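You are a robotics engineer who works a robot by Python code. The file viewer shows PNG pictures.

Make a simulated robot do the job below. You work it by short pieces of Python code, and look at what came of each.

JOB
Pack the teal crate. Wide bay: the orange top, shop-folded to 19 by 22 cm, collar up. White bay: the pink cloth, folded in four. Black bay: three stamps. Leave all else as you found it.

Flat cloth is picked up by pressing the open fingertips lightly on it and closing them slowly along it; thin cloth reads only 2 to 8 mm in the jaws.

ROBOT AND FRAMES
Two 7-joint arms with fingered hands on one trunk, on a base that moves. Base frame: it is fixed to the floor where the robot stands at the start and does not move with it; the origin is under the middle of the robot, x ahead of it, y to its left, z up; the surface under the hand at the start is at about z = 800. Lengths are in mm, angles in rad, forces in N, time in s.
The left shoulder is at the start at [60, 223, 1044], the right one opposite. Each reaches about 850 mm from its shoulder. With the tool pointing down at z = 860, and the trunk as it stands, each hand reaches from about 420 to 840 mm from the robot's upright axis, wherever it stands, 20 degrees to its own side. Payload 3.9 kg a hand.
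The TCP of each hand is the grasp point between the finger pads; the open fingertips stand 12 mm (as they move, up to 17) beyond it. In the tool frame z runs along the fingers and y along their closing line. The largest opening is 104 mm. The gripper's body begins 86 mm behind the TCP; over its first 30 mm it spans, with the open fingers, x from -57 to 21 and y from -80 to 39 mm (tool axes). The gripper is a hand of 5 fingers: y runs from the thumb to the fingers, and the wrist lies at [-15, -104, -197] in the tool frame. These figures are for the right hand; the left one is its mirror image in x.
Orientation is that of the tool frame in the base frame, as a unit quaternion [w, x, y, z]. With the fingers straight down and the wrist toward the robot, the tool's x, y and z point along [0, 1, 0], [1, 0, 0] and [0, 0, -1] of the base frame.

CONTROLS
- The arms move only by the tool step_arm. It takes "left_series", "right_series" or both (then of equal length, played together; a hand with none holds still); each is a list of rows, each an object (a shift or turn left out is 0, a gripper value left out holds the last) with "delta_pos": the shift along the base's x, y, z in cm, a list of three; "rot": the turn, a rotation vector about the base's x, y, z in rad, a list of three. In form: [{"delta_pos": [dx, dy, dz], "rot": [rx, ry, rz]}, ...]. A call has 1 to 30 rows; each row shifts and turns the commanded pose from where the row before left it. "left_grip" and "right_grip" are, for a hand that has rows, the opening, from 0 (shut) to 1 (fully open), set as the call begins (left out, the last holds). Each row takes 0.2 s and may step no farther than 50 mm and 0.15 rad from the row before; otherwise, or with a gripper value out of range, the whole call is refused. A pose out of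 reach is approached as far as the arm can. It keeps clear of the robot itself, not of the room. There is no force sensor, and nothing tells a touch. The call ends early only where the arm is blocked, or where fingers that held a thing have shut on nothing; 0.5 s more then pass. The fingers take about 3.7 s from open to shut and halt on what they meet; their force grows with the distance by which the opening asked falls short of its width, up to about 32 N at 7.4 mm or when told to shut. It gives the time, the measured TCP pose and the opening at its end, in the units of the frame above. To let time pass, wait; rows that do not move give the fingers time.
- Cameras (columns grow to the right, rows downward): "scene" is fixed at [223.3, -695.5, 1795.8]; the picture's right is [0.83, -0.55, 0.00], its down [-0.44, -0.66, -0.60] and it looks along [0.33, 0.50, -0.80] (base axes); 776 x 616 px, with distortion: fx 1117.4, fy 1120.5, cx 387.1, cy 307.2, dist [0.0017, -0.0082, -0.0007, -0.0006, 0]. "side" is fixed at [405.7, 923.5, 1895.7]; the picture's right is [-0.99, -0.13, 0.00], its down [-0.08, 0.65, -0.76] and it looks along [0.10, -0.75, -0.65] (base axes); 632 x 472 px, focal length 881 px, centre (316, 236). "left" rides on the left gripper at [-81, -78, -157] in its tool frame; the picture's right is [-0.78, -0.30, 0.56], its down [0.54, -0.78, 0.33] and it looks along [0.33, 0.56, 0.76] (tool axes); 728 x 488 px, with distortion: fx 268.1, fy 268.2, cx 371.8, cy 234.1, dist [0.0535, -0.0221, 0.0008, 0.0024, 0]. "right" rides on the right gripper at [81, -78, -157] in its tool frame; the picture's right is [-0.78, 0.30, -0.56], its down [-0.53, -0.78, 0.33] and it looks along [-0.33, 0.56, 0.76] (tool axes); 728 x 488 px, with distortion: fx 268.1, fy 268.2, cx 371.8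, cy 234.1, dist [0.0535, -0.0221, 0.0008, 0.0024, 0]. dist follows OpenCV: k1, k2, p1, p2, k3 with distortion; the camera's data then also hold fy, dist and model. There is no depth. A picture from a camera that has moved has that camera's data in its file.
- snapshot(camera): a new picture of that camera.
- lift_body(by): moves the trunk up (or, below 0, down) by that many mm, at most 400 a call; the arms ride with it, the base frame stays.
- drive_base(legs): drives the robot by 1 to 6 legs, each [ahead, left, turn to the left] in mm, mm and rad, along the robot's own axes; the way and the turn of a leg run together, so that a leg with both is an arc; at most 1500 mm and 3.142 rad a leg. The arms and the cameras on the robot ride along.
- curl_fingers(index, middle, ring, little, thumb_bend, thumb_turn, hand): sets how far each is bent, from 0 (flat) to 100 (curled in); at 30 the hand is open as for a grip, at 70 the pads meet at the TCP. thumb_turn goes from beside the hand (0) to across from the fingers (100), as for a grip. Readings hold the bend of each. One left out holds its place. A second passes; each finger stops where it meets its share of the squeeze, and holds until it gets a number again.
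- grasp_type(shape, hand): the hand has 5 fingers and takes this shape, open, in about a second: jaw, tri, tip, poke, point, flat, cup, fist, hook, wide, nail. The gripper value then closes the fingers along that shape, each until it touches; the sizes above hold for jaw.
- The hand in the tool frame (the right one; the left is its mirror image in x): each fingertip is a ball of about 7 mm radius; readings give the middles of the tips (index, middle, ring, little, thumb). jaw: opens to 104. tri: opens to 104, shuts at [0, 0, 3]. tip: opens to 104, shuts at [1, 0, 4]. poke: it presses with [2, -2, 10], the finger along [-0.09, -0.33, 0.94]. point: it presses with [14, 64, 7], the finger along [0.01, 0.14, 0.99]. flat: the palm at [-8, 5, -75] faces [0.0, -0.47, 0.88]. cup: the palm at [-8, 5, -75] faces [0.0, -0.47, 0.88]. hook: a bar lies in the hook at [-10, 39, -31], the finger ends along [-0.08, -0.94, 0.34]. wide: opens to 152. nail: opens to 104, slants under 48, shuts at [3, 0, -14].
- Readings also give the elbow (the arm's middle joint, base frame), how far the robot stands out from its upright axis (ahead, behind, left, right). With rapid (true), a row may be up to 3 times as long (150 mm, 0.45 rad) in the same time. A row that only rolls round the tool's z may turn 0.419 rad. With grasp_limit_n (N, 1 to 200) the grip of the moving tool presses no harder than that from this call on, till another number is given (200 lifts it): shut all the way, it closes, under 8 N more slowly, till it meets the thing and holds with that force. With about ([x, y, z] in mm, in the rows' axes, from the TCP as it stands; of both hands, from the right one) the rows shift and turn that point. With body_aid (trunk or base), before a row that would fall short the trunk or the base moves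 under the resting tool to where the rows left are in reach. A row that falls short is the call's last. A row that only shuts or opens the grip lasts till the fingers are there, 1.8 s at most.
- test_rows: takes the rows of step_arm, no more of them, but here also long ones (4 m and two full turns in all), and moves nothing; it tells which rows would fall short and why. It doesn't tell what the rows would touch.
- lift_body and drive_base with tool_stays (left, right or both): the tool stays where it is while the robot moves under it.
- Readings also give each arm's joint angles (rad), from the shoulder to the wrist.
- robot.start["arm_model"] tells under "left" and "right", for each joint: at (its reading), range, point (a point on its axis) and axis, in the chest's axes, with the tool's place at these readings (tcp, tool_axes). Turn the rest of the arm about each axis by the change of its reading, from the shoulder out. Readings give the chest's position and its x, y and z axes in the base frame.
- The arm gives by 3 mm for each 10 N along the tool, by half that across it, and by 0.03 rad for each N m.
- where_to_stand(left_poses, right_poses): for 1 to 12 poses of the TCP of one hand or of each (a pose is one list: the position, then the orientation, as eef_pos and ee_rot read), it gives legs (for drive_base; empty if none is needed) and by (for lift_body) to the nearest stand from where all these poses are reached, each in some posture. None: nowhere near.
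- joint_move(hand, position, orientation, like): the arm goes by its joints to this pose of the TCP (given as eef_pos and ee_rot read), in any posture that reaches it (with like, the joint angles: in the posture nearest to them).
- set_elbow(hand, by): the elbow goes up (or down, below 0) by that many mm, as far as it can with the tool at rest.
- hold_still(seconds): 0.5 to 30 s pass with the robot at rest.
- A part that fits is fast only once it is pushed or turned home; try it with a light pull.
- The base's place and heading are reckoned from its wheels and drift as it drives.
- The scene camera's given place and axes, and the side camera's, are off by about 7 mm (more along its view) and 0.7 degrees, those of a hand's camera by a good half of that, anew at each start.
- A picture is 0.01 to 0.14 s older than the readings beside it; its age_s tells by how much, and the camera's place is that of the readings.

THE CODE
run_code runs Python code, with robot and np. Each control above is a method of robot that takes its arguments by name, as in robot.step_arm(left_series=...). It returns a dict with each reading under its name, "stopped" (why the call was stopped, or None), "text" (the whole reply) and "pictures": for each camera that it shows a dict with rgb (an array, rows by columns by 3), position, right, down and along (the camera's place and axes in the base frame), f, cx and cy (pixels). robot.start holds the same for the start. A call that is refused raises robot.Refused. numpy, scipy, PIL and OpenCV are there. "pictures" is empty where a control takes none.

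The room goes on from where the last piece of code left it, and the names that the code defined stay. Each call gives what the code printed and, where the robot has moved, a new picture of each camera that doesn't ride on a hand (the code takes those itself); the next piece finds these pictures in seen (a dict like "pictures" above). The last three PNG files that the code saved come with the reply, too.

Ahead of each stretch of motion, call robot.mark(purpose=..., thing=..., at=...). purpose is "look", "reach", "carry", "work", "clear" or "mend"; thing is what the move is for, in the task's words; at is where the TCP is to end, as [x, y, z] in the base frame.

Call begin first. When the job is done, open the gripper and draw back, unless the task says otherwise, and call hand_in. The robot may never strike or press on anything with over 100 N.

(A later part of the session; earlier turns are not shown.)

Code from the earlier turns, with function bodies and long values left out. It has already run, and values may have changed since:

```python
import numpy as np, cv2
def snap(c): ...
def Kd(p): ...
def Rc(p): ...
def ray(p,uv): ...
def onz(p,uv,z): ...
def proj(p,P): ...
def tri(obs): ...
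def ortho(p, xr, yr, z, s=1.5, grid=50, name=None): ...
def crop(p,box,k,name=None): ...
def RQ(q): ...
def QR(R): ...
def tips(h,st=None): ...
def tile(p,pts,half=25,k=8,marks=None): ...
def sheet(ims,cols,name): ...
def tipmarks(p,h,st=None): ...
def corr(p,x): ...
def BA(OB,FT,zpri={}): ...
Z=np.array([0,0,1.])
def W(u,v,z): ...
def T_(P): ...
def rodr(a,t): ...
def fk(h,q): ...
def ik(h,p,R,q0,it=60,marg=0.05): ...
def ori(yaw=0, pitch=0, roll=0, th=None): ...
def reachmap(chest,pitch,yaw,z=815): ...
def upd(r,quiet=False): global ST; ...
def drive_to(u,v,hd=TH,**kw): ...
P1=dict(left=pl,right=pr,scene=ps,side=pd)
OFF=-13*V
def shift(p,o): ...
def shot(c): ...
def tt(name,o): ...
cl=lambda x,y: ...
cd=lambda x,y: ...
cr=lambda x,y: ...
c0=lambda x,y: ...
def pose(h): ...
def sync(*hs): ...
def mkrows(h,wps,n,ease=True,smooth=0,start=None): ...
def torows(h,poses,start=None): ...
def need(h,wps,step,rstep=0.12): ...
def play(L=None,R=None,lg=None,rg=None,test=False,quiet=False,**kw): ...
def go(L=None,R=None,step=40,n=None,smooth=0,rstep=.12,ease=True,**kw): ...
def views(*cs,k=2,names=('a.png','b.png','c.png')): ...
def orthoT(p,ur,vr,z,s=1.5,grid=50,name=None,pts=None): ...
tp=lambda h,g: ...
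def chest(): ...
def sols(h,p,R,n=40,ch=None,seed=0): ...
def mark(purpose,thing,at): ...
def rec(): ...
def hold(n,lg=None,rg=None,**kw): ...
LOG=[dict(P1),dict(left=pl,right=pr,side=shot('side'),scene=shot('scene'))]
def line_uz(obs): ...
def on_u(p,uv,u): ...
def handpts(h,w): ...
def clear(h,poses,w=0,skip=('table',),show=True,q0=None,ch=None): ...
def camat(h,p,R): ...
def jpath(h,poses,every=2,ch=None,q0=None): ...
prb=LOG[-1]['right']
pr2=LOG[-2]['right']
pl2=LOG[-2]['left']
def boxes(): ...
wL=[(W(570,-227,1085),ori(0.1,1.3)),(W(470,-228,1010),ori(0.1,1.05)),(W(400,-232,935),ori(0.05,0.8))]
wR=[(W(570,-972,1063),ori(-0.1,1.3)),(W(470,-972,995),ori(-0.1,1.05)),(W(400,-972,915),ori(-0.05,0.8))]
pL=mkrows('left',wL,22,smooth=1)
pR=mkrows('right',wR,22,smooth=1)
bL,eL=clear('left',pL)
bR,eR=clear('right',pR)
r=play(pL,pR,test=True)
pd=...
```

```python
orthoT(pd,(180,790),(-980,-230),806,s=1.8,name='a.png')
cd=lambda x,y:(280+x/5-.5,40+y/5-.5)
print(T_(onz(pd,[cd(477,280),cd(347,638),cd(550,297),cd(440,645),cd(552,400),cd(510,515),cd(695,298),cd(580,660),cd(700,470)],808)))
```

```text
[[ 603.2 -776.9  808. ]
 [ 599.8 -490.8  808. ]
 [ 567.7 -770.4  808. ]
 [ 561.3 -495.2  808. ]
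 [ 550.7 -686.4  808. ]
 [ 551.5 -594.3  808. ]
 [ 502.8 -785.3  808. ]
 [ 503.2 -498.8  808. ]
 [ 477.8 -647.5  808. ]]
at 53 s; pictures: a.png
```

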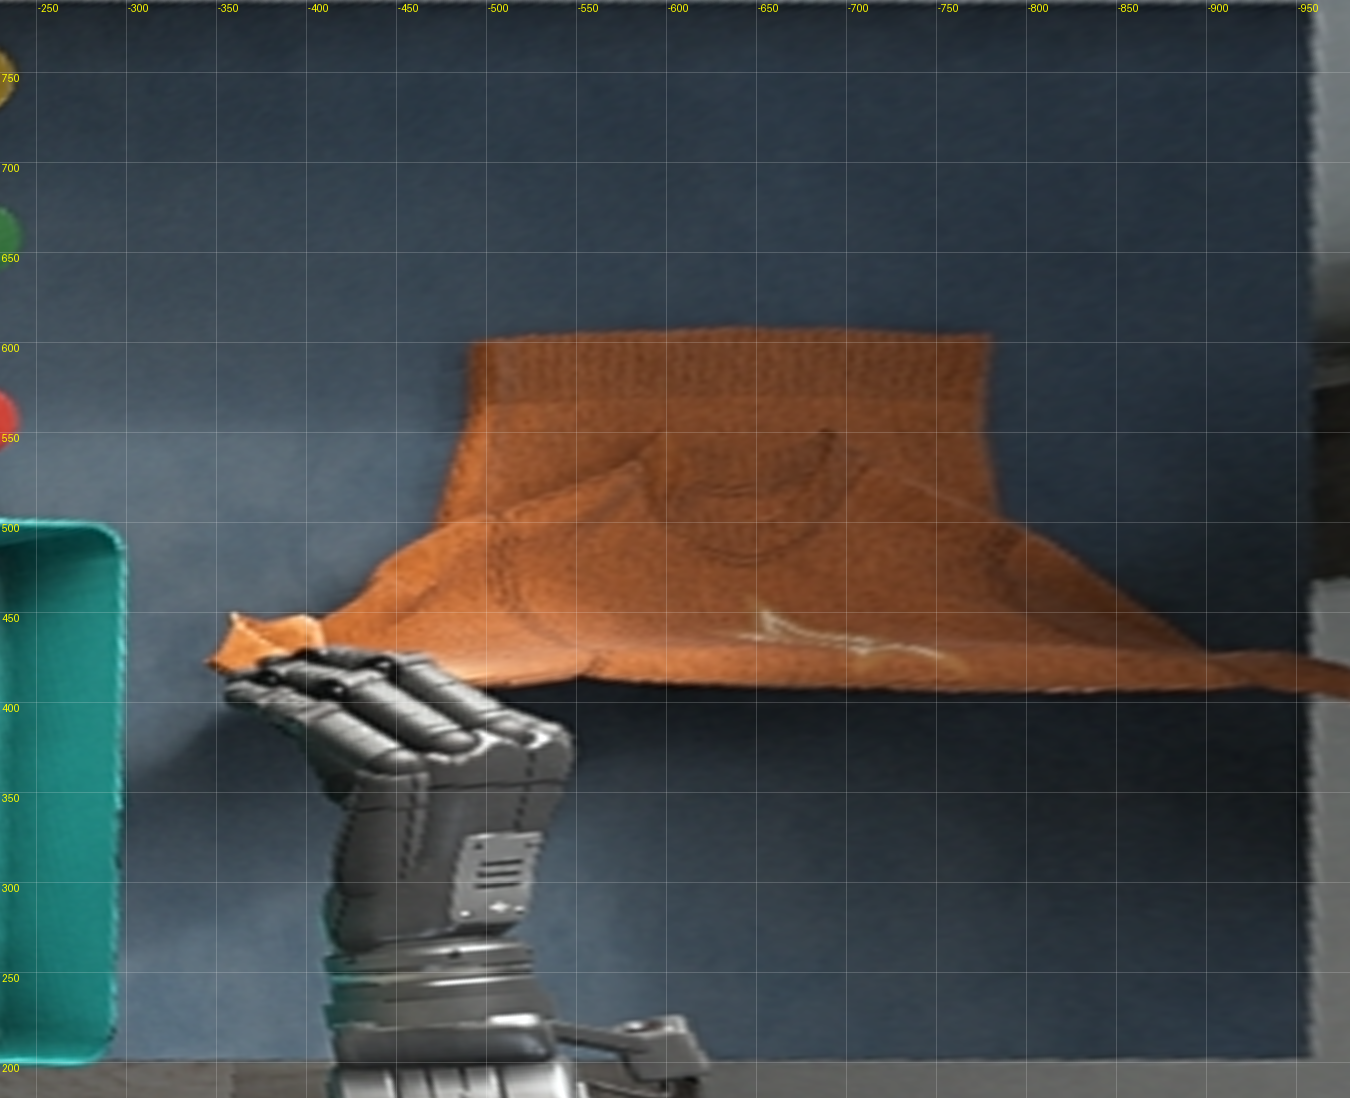

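```python
def ck(pL=None,pR=None,wl=0,wr=0,lim=8,skip=('table',)):
    ok=True
    for h,ps_,w in(('left',pL,wl),('right',pR,wr)):
        if ps_ is not None:
            b,e=clear(h,ps_,w,skip);ok&=min(v[0] for v in b.values())>lim
    a={}
    if pL is not None:a['left_series']=torows('left',pL)
    if pR is not None:a['right_series']=torows('right',pR)
    t=robot.test_rows(**a)['text']
    if 'every row' not in t:ok=False;print(t.split('fingertips')[0])
    return ok
def plan(L=None,R=None,step=40,n=None,smooth=0,rstep=.12,ease=True):
    if n is None:
        n=max(2,int(np.ceil(max(need(h,w,step,rstep) for h,w in(('left',L),('right',R)) if w is not None)))+1)
    return (mkrows('left',L,n,ease,smooth) if L is not None else None,mkrows('right',R,n,ease,smooth) if R is not None else None)
wL=[(W(380,-290,900),ori(0.0,0.5)),(W(375,-330,835),ori(0.0,0.15))]
wR=[(W(380,-950,875),ori(0.0,0.5)),(W(375,-915,835),ori(0.0,0.15))]
pL,pR=plan(wL,wR,step=25,smooth=1,rstep=.09)
jpath('left',pL,3)
if ck(pL,pR,50,50):
    mark('work','orange top',wL[-1][0])
    play(pL,pR)
    pd=shot('side');crop(pd,(280,40,540,230),5,'c.png')
    pl,pr=views('left','right')
```

```text
0 [ 396.6 -241.7  929.1] [ 0.64  1.4  -1.42  2.14 -0.81 -0.94  2.11] 0.0 [  12.8  -47.9 1164.5]
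3 [ 382.  -285.4  900.9] [ 0.72  1.34 -1.43  2.22 -0.41 -0.9   1.79] 0.0 [  30.   -53.  1153.3]
6 [ 376.8 -316.   857.8] [ 0.81  1.2  -1.47  2.16 -0.02 -0.94  1.54] 0.0 [  64.8  -67.7 1130.9]
8 [ 375. -330.  835.] [ 0.85  1.13 -1.49  2.11  0.15 -0.97  1.44] 0.4 [  85.   -78.4 1120.4]
left clear {'crate': (29, 6, 15)} ikerr 0.4 jmarg 0.3
right clear {} ikerr 0.5 jmarg 0.41
t 54.9 stopped None
  left uvz [ 374.9 -330.9  836.4] w 0.0 q [ 0.88  1.14 -1.52  2.12  0.14 -0.97  1.46] elb [  87.7  -78.5 1125. ]
  right uvz [ 375.3 -916.6  835.5] w 0.0 q [ 1.12  1.32 -1.82  2.08  0.11 -0.76  1.57] elb [   73.2 -1125.8  1175. ]
at 55 s; pictures: scene, side, c.png, a.png, b.png
```

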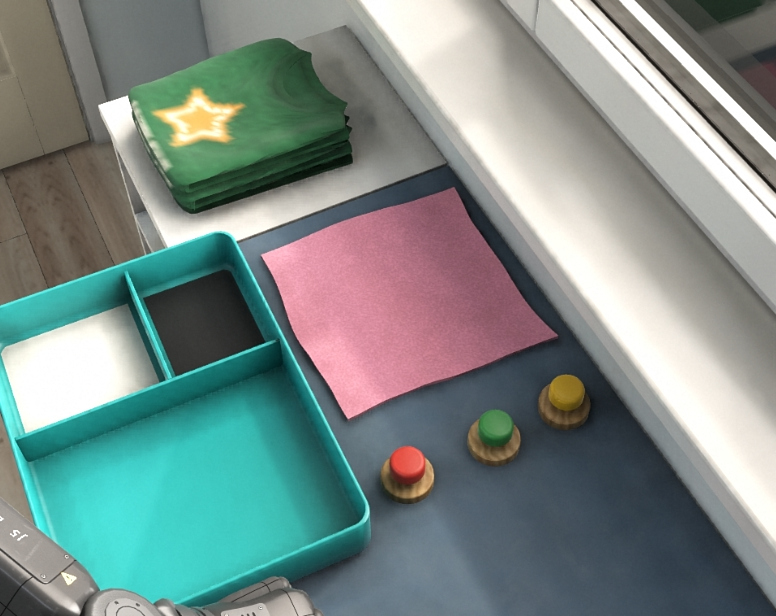

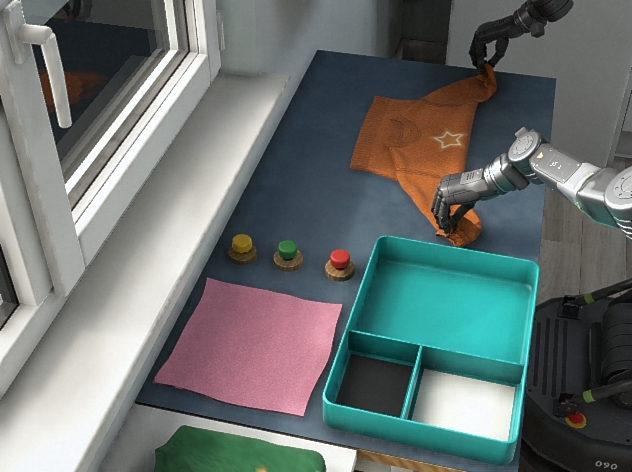

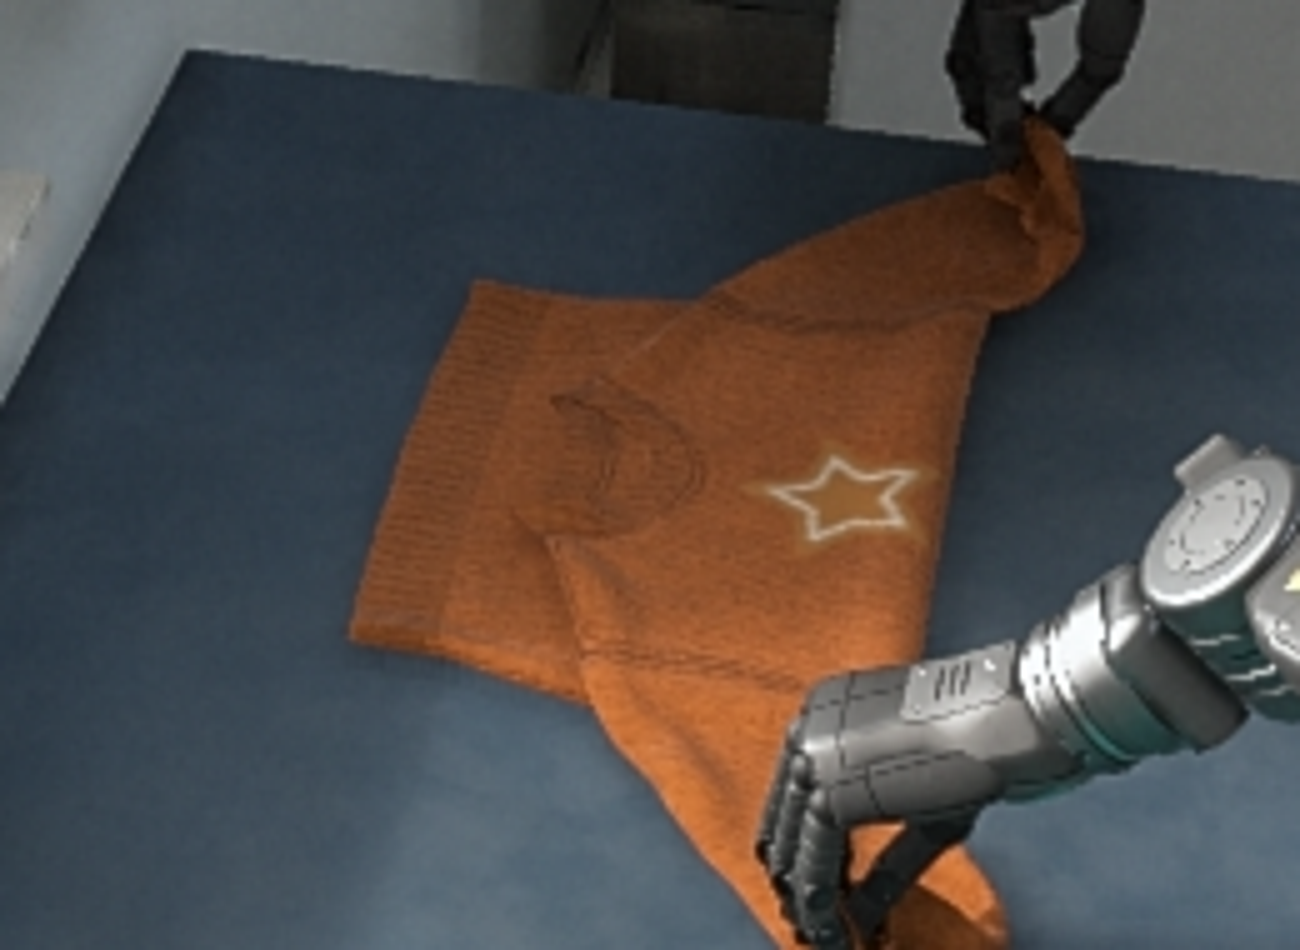

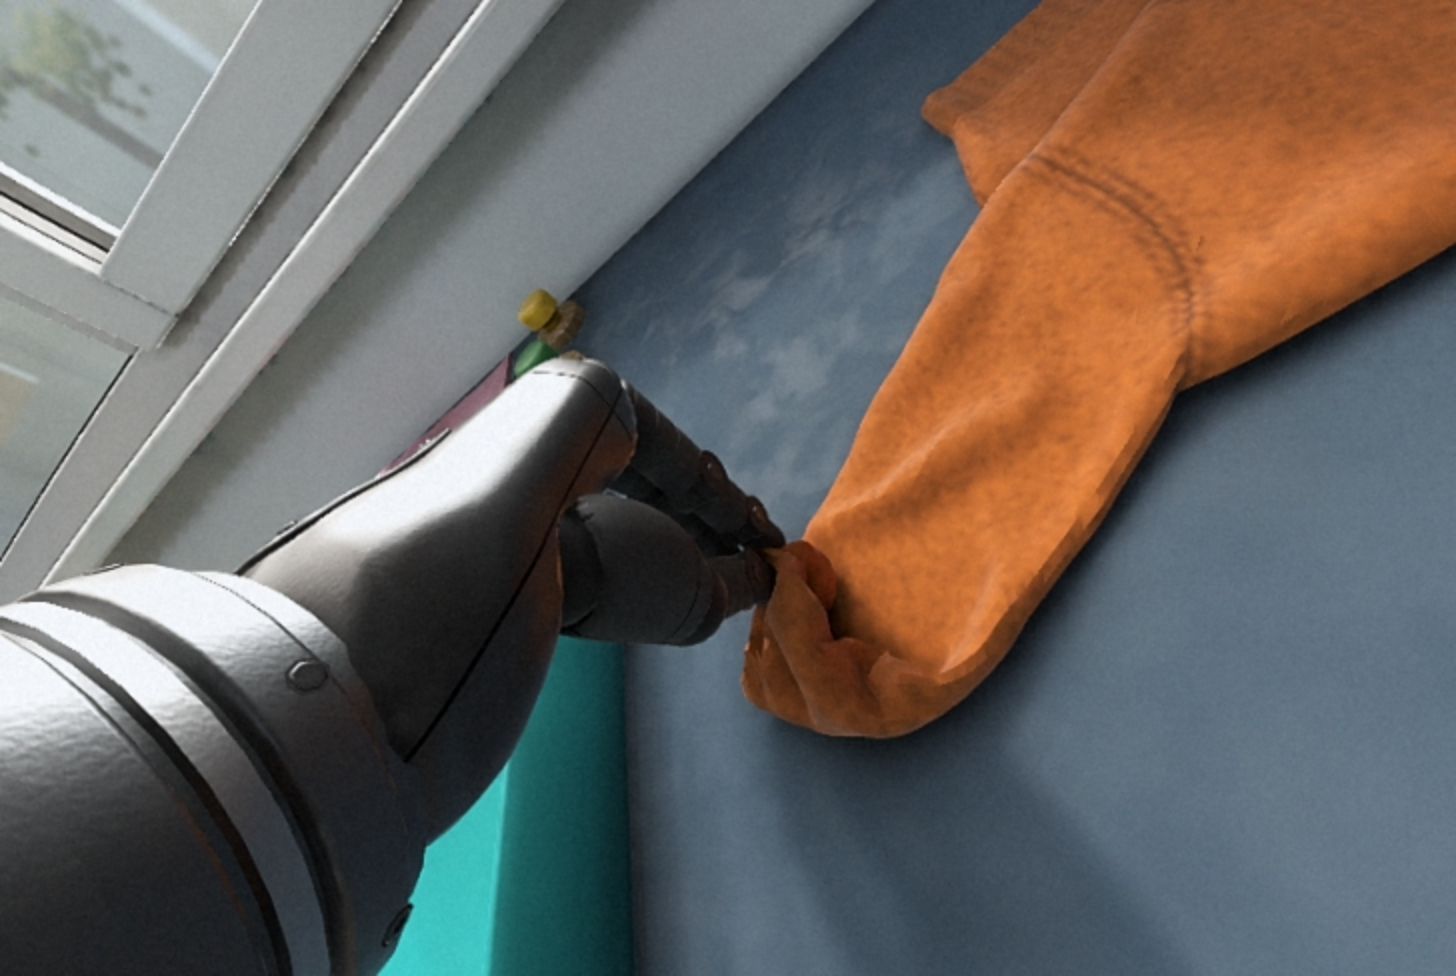

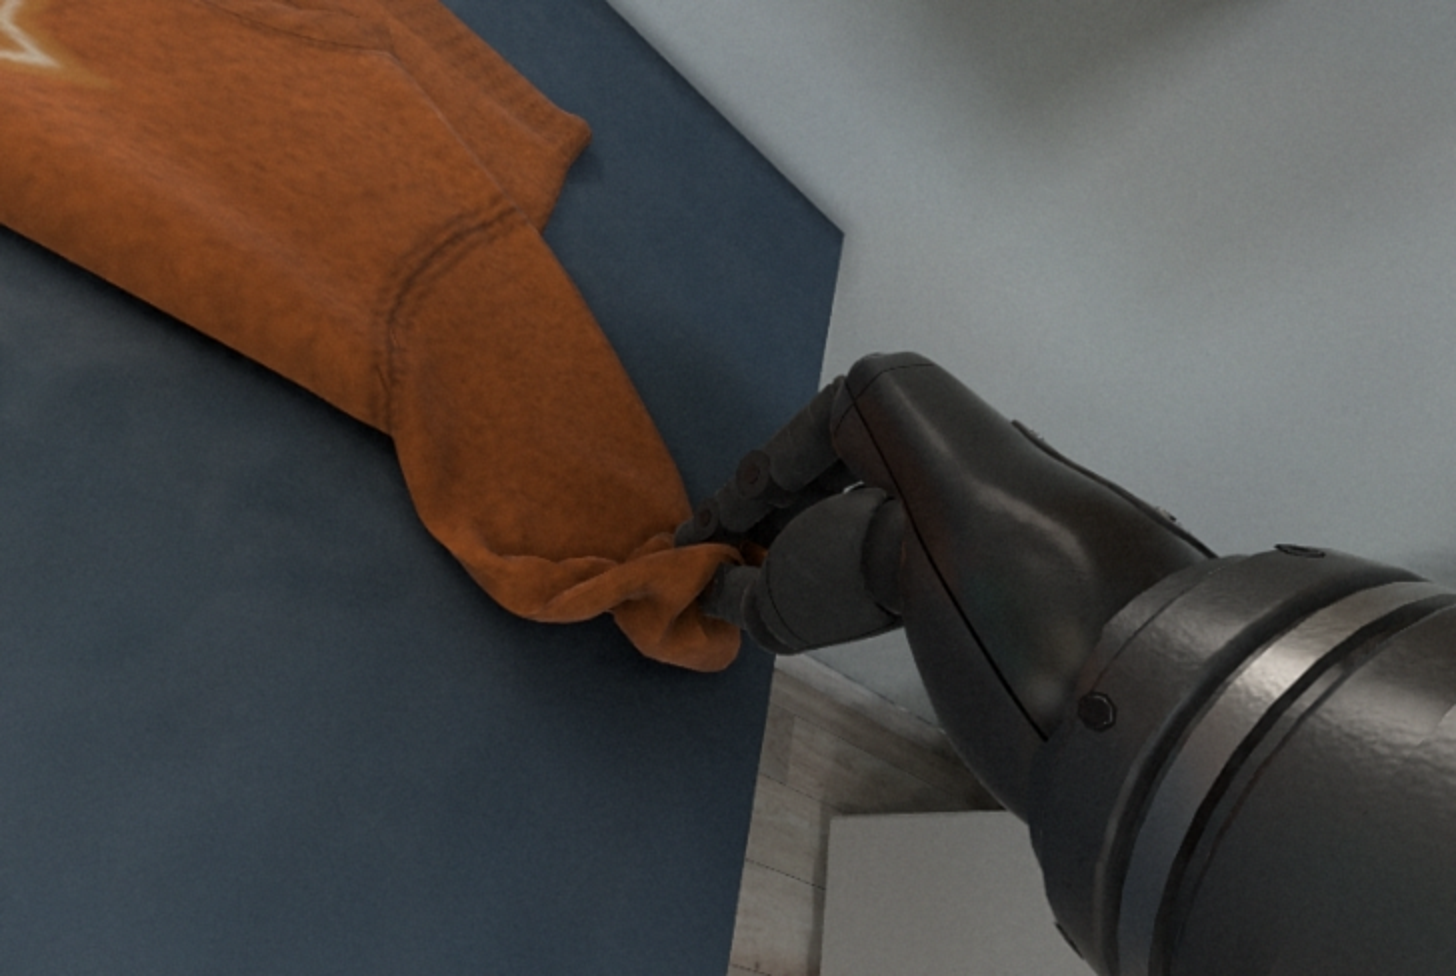

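```python
mark('clear','orange top',W(420,-400,930))
hold(1,lg=0.5,rg=0.5);rec()
wL=[(W(380,-335,880),ori(0,0.1)),(W(450,-440,930),ori(-0.2,0))]
wR=[(W(380,-912,880),ori(0,0.1)),(W(440,-840,930),ori(0.2,0))]
pL,pR=plan(wL,wR,step=35,smooth=1)
if ck(pL,pR,55,55):
    play(pL,pR,lg=0.55,rg=0.55);rec()
    pd=shot('side');pl,pr=shot('left'),shot('right');LOG.append(dict(left=pl,right=pr,side=pd))
    orthoT(pl,(220,680),(-800,-230),808,s=2.2,name='a.png');orthoT(pr,(220,680),(-1000,-480),808,s=2.2,name='b.png')
    orthoT(pd,(180,700),(-980,-230),808,s=1.8,name='c.png')
```

```text
t 56.6 stopped None
  left uvz [ 374.7 -330.9  836.8] w 51.8 q [ 0.88  1.14 -1.52  2.12  0.14 -0.97  1.46] elb [  86.7  -78.7 1125. ]
  right uvz [ 376.1 -916.   835.6] w 51.1 q [ 1.12  1.31 -1.82  2.08  0.11 -0.77  1.57] elb [   74.2 -1125.7  1175. ]
left 51.8 [50.0, 50.0, 50.0, 50.0, 50.0, 100.0] [[-6.5, 33.3, 3.9], [11.2, 33.6, 4.8], [28.1, 32.9, -0.1], [43.0, 34.8, -12.8], [-0.2, -34.4, 3.4]]
right 51.1 [50.0, 50.0, 50.0, 50.0, 52.0, 100.0] [[6.1, 32.7, 3.7], [-11.8, 33.0, 3.8], [-27.1, 34.2, -0.5], [-41.8, 34.8, -11.2], [-0.2, -34.5, 2.7]]
left clear {'crate': (41, 0, 15)} ikerr 0.0 jmarg 0.36
right clear {'shelf': (89, 6, 2)} ikerr 0.0 jmarg 0.39
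t 59.1 stopped None
  left uvz [ 450.3 -441.1  931.1] w 56.3 q [ 1.26  0.8  -1.47  1.94  0.76 -1.15  1.04] elb [ 198.7 -143.  1149. ]
  right uvz [ 441.6 -841.   929.2] w 55.6 q [ 1.48  1.1  -1.77  1.98  0.88 -0.88  0.97] elb [  147.  -1096.2  1205. ]
left 56.3 [48.0, 48.0, 48.0, 48.0, 48.0, 100.0] [[-6.2, 36.0, 3.9], [10.0, 34.9, 4.0], [28.4, 36.0, -0.1], [43.3, 37.5, -13.2], [-0.5, -35.5, 3.3]]
right 55.6 [49.0, 48.0, 48.0, 48.0, 49.0, 100.0] [[5.2, 35.5, 3.5], [-11.4, 34.6, 3.9], [-27.5, 35.8, 0.7], [-43.0, 38.7, -12.2], [0.6, -35.4, 3.0]]
at 59 s; pictures: scene, side, a.png, b.png, c.png
```

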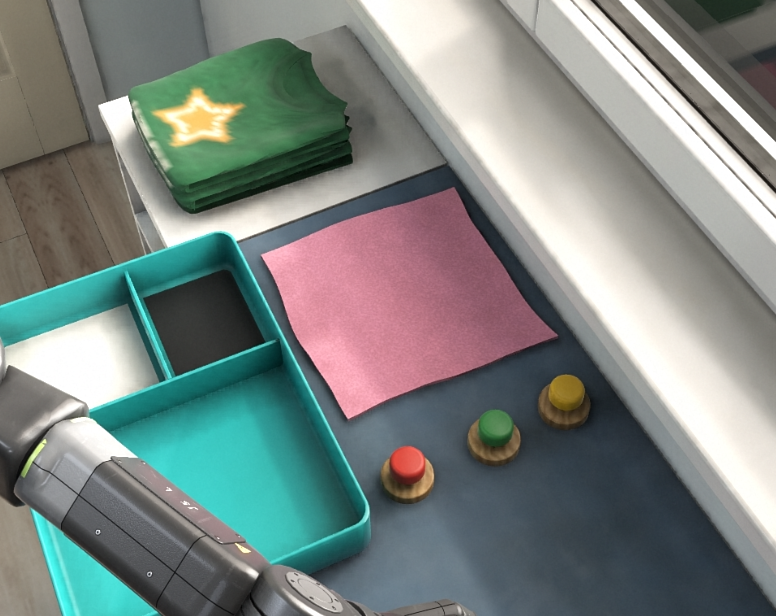

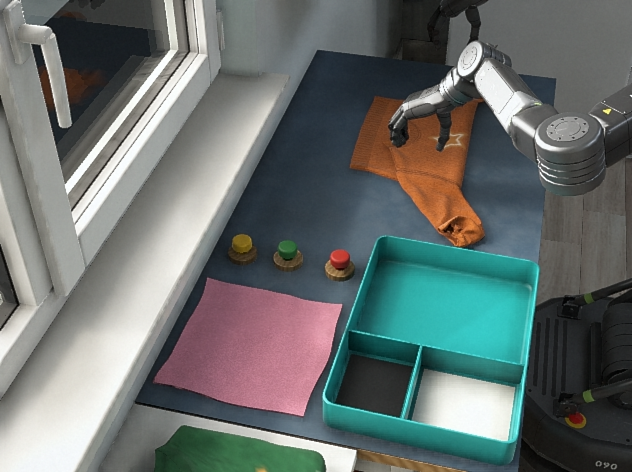

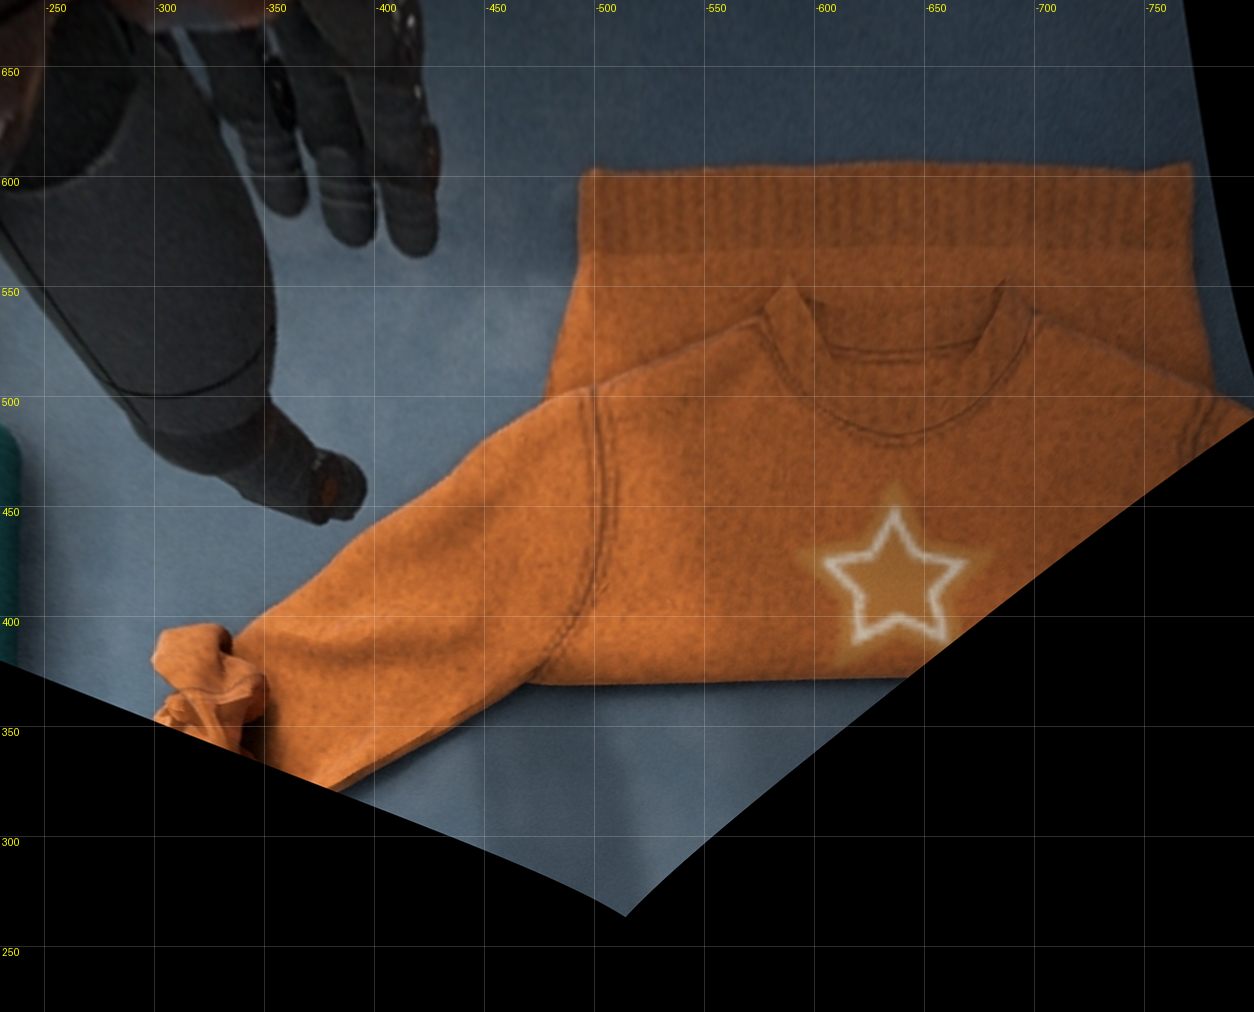

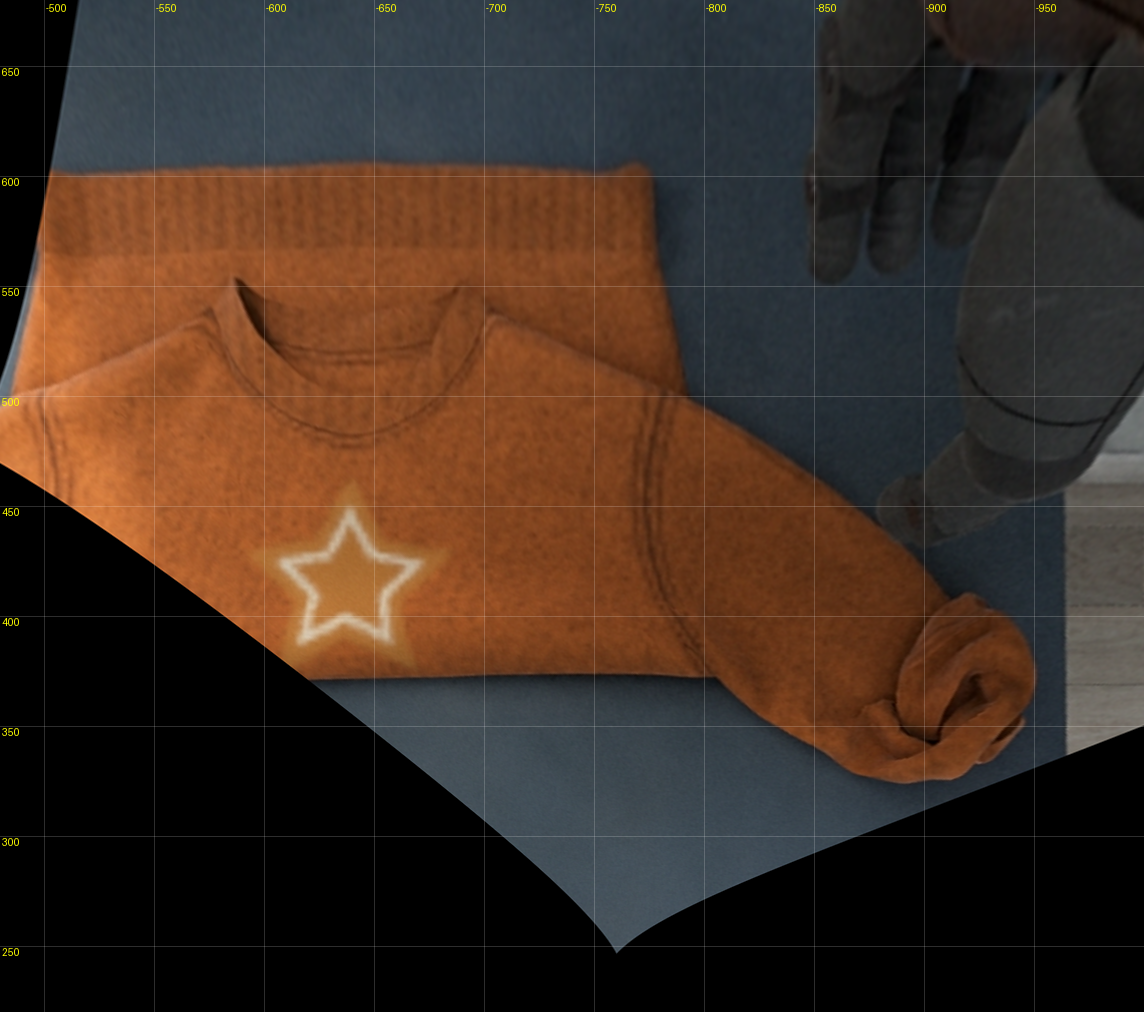

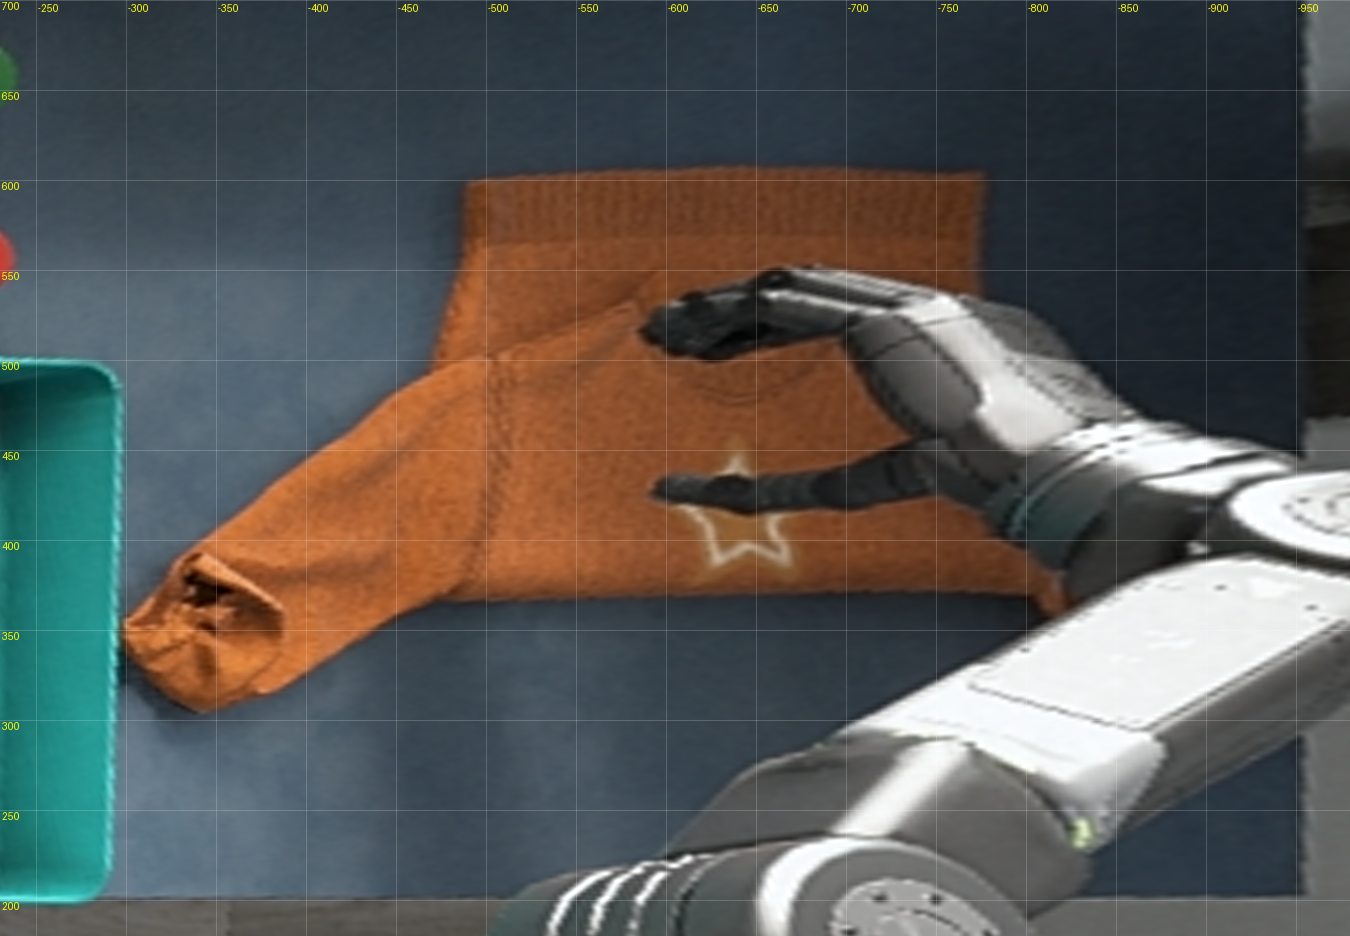

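```python
gL=(W(481,-468,811),ori(0.0,0));gR=(W(480,-808,811),ori(0.0,0))
pL,pR=plan([(gL[0]+45*Z,gL[1]),gL],[(gR[0]+45*Z,gR[1]),gR],step=25,smooth=1)
if ck(pL,pR,45,45):
    mark('reach','orange top',gL[0])
    play(pL,pR,lg=0.4,rg=0.4);rec()
    hold(2,lg=0,rg=0);rec()
    pl,pr=views('left','right')
```

```text
left clear {} ikerr 0.4 jmarg 0.61
right clear {'shelf': (95, 0, 2)} ikerr 0.4 jmarg 0.56
t 61.0 stopped None
  left uvz [ 480.1 -469.4  813.1] w 42.0 q [ 1.06  0.57 -1.53  1.62  0.48 -1.1   1.3 ] elb [ 217.6 -204.1 1084. ]
  right uvz [ 480.9 -808.8  812.5] w 42.7 q [ 1.23  0.82 -1.77  1.68  0.56 -0.88  1.35] elb [  204.1 -1037.5  1139. ]
left 42.0 [54.0, 53.0, 54.0, 54.0, 53.0, 100.0] [[-6.4, 28.8, 4.0], [10.5, 28.0, 4.1], [27.9, 28.1, 0.1], [43.9, 30.0, -13.1], [0.3, -27.8, 2.8]]
right 42.7 [54.0, 54.0, 53.0, 54.0, 53.0, 100.0] [[6.3, 27.5, 3.7], [-10.8, 27.6, 3.7], [-26.8, 29.2, 2.0], [-43.0, 30.7, -12.6], [0.4, -28.7, 3.0]]
t 63.9 stopped None
  left uvz [ 480.2 -469.4  813.5] w 0.0 q [ 1.06  0.57 -1.53  1.62  0.48 -1.1   1.3 ] elb [ 218.6 -204.  1084. ]
  right uvz [ 480.  -808.8  811.6] w 0.0 q [ 1.23  0.82 -1.77  1.68  0.56 -0.88  1.35] elb [  204.1 -1037.5  1139. ]
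left 0.0 [70.0, 71.0, 72.0, 72.0, 69.0, 100.0] [[-5.1, 2.8, 3.7], [6.6, 1.7, 4.2], [27.7, -1.2, -0.2], [43.2, 2.8, -11.4], [-0.3, -11.3, 3.6]]
right 0.0 [71.0, 72.0, 72.0, 72.0, 64.0, 100.0] [[5.9, -0.6, 3.4], [-11.1, -1.0, 2.6], [-26.3, 0.5, -0.3], [-43.0, 1.2, -11.9], [-0.8, -12.8, 2.6]]
at 64 s; pictures: scene, side, a.png, b.png
```

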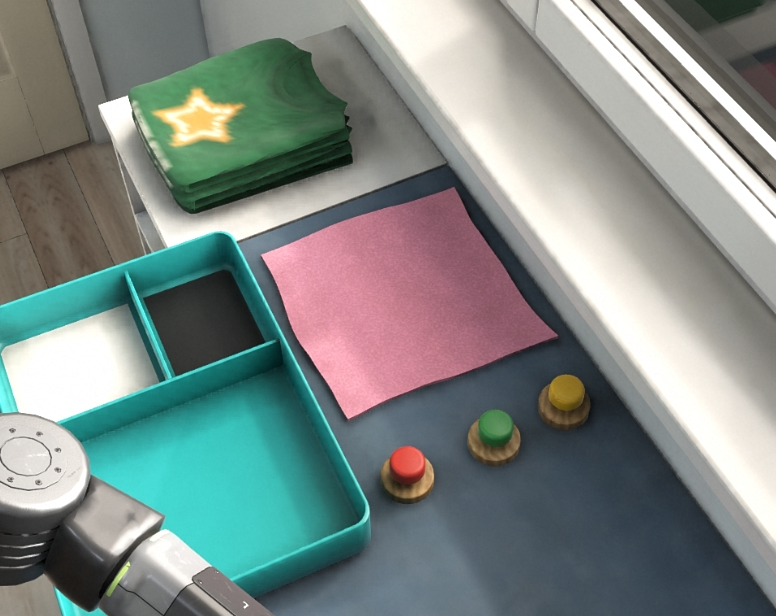

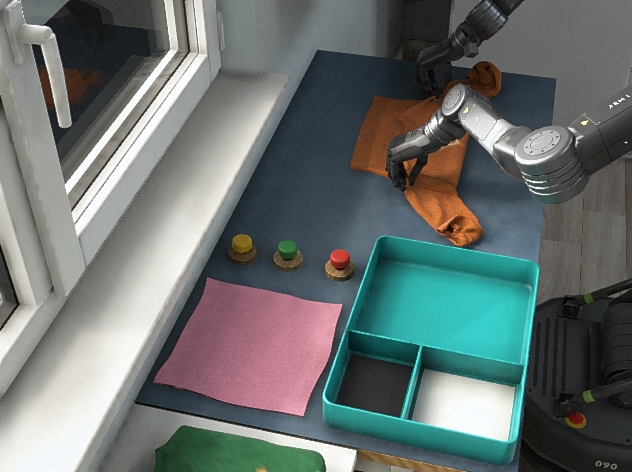

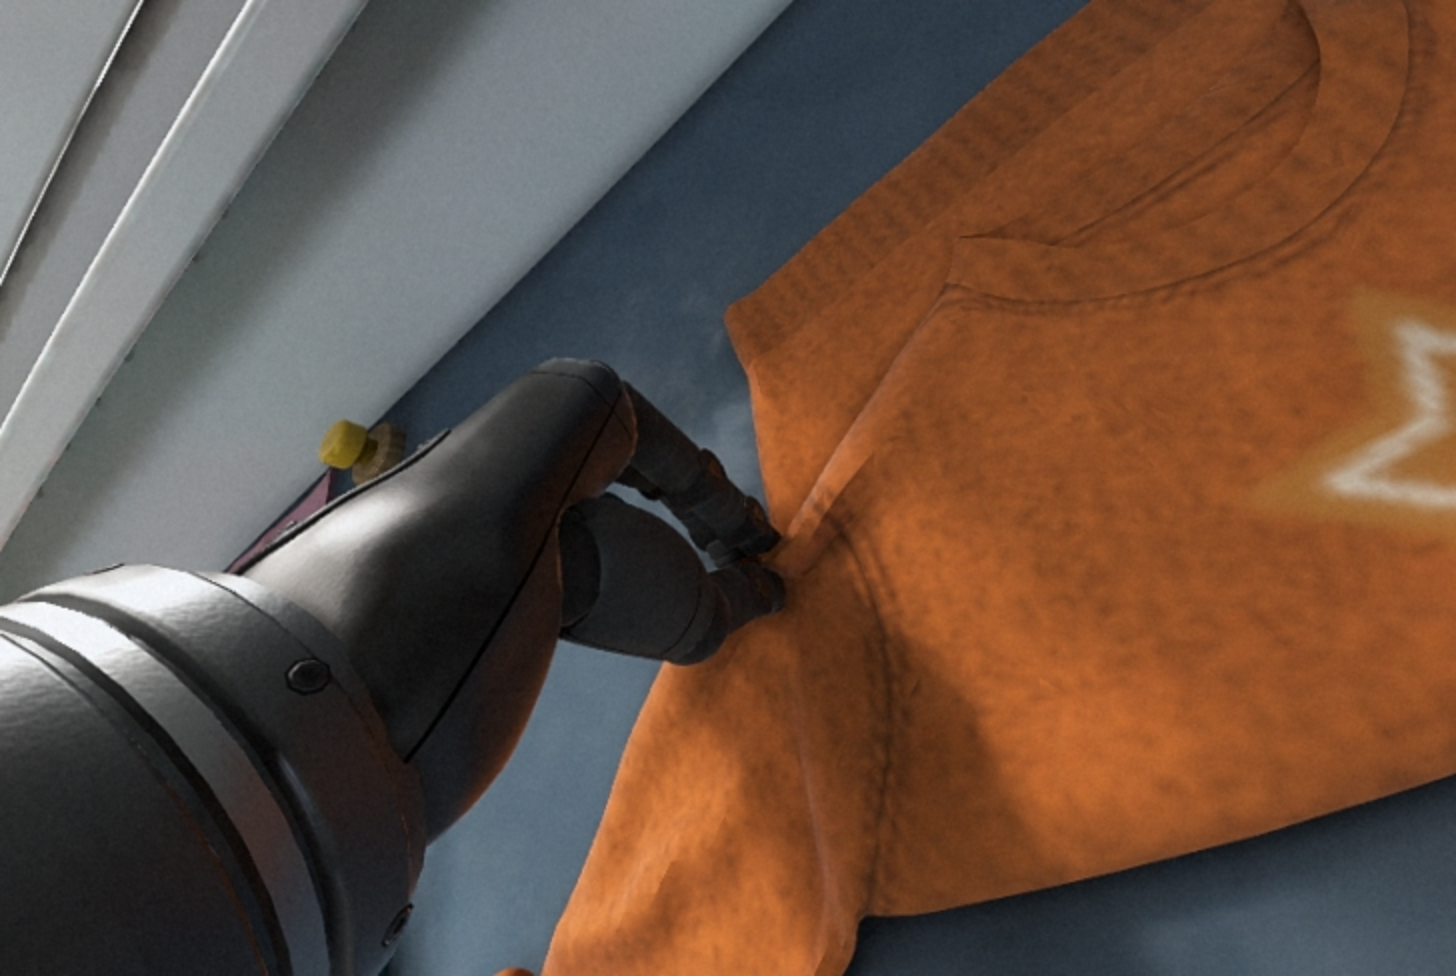

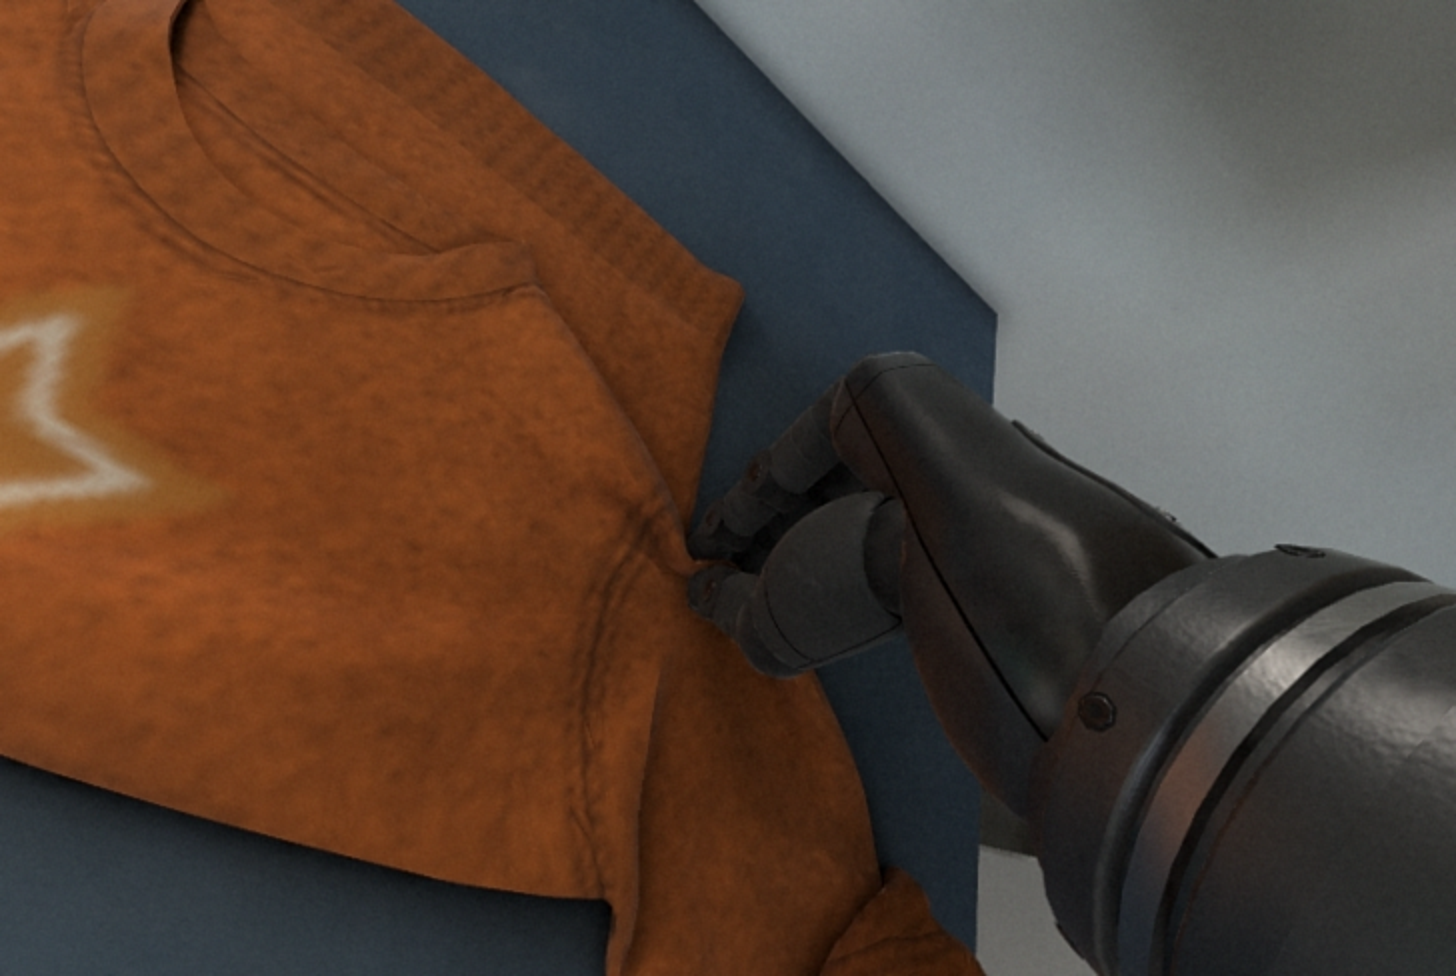

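```python
wL=[(W(472,-467,850),ori(0,0)),(W(445,-466,895),ori(0,0.05))];wR=[(W(472,-809,850),ori(0,0)),(W(445,-810,895),ori(0,0.05))]
pL,pR=plan(wL,wR,step=22,smooth=1)
if ck(pL,pR):
    mark('work','orange top',wL[-1][0])
    play(pL,pR);rec()
    pl,pr=views('left','right')
```

```text
left clear {} ikerr 0.5 jmarg 0.59
right clear {'shelf': (117, 2, 20)} ikerr 0.4 jmarg 0.53
t 65.5 stopped None
  left uvz [ 444.4 -466.7  896.2] w 0.0 q [ 1.15  0.68 -1.49  1.94  0.51 -1.31  1.35] elb [ 211.7 -173.6 1115. ]
  right uvz [ 445.3 -811.5  894.9] w 0.0 q [ 1.35  0.98 -1.74  1.99  0.58 -1.05  1.37] elb [  177.2 -1072.2  1176. ]
left 0.0 [70.0, 71.0, 72.0, 72.0, 69.0, 100.0] [[-7.4, 3.2, 3.6], [6.6, 1.7, 4.2], [27.7, -1.2, -0.2], [43.2, 2.8, -11.4], [-0.3, -11.3, 3.6]]
right 0.0 [71.0, 72.0, 72.0, 72.0, 64.0, 100.0] [[5.9, -0.6, 3.4], [-11.1, -1.0, 2.6], [-26.3, 0.5, -0.3], [-43.0, 1.2, -11.9], [-0.8, -12.8, 2.6]]
at 67 s; pictures: scene, side, a.png, b.png
```

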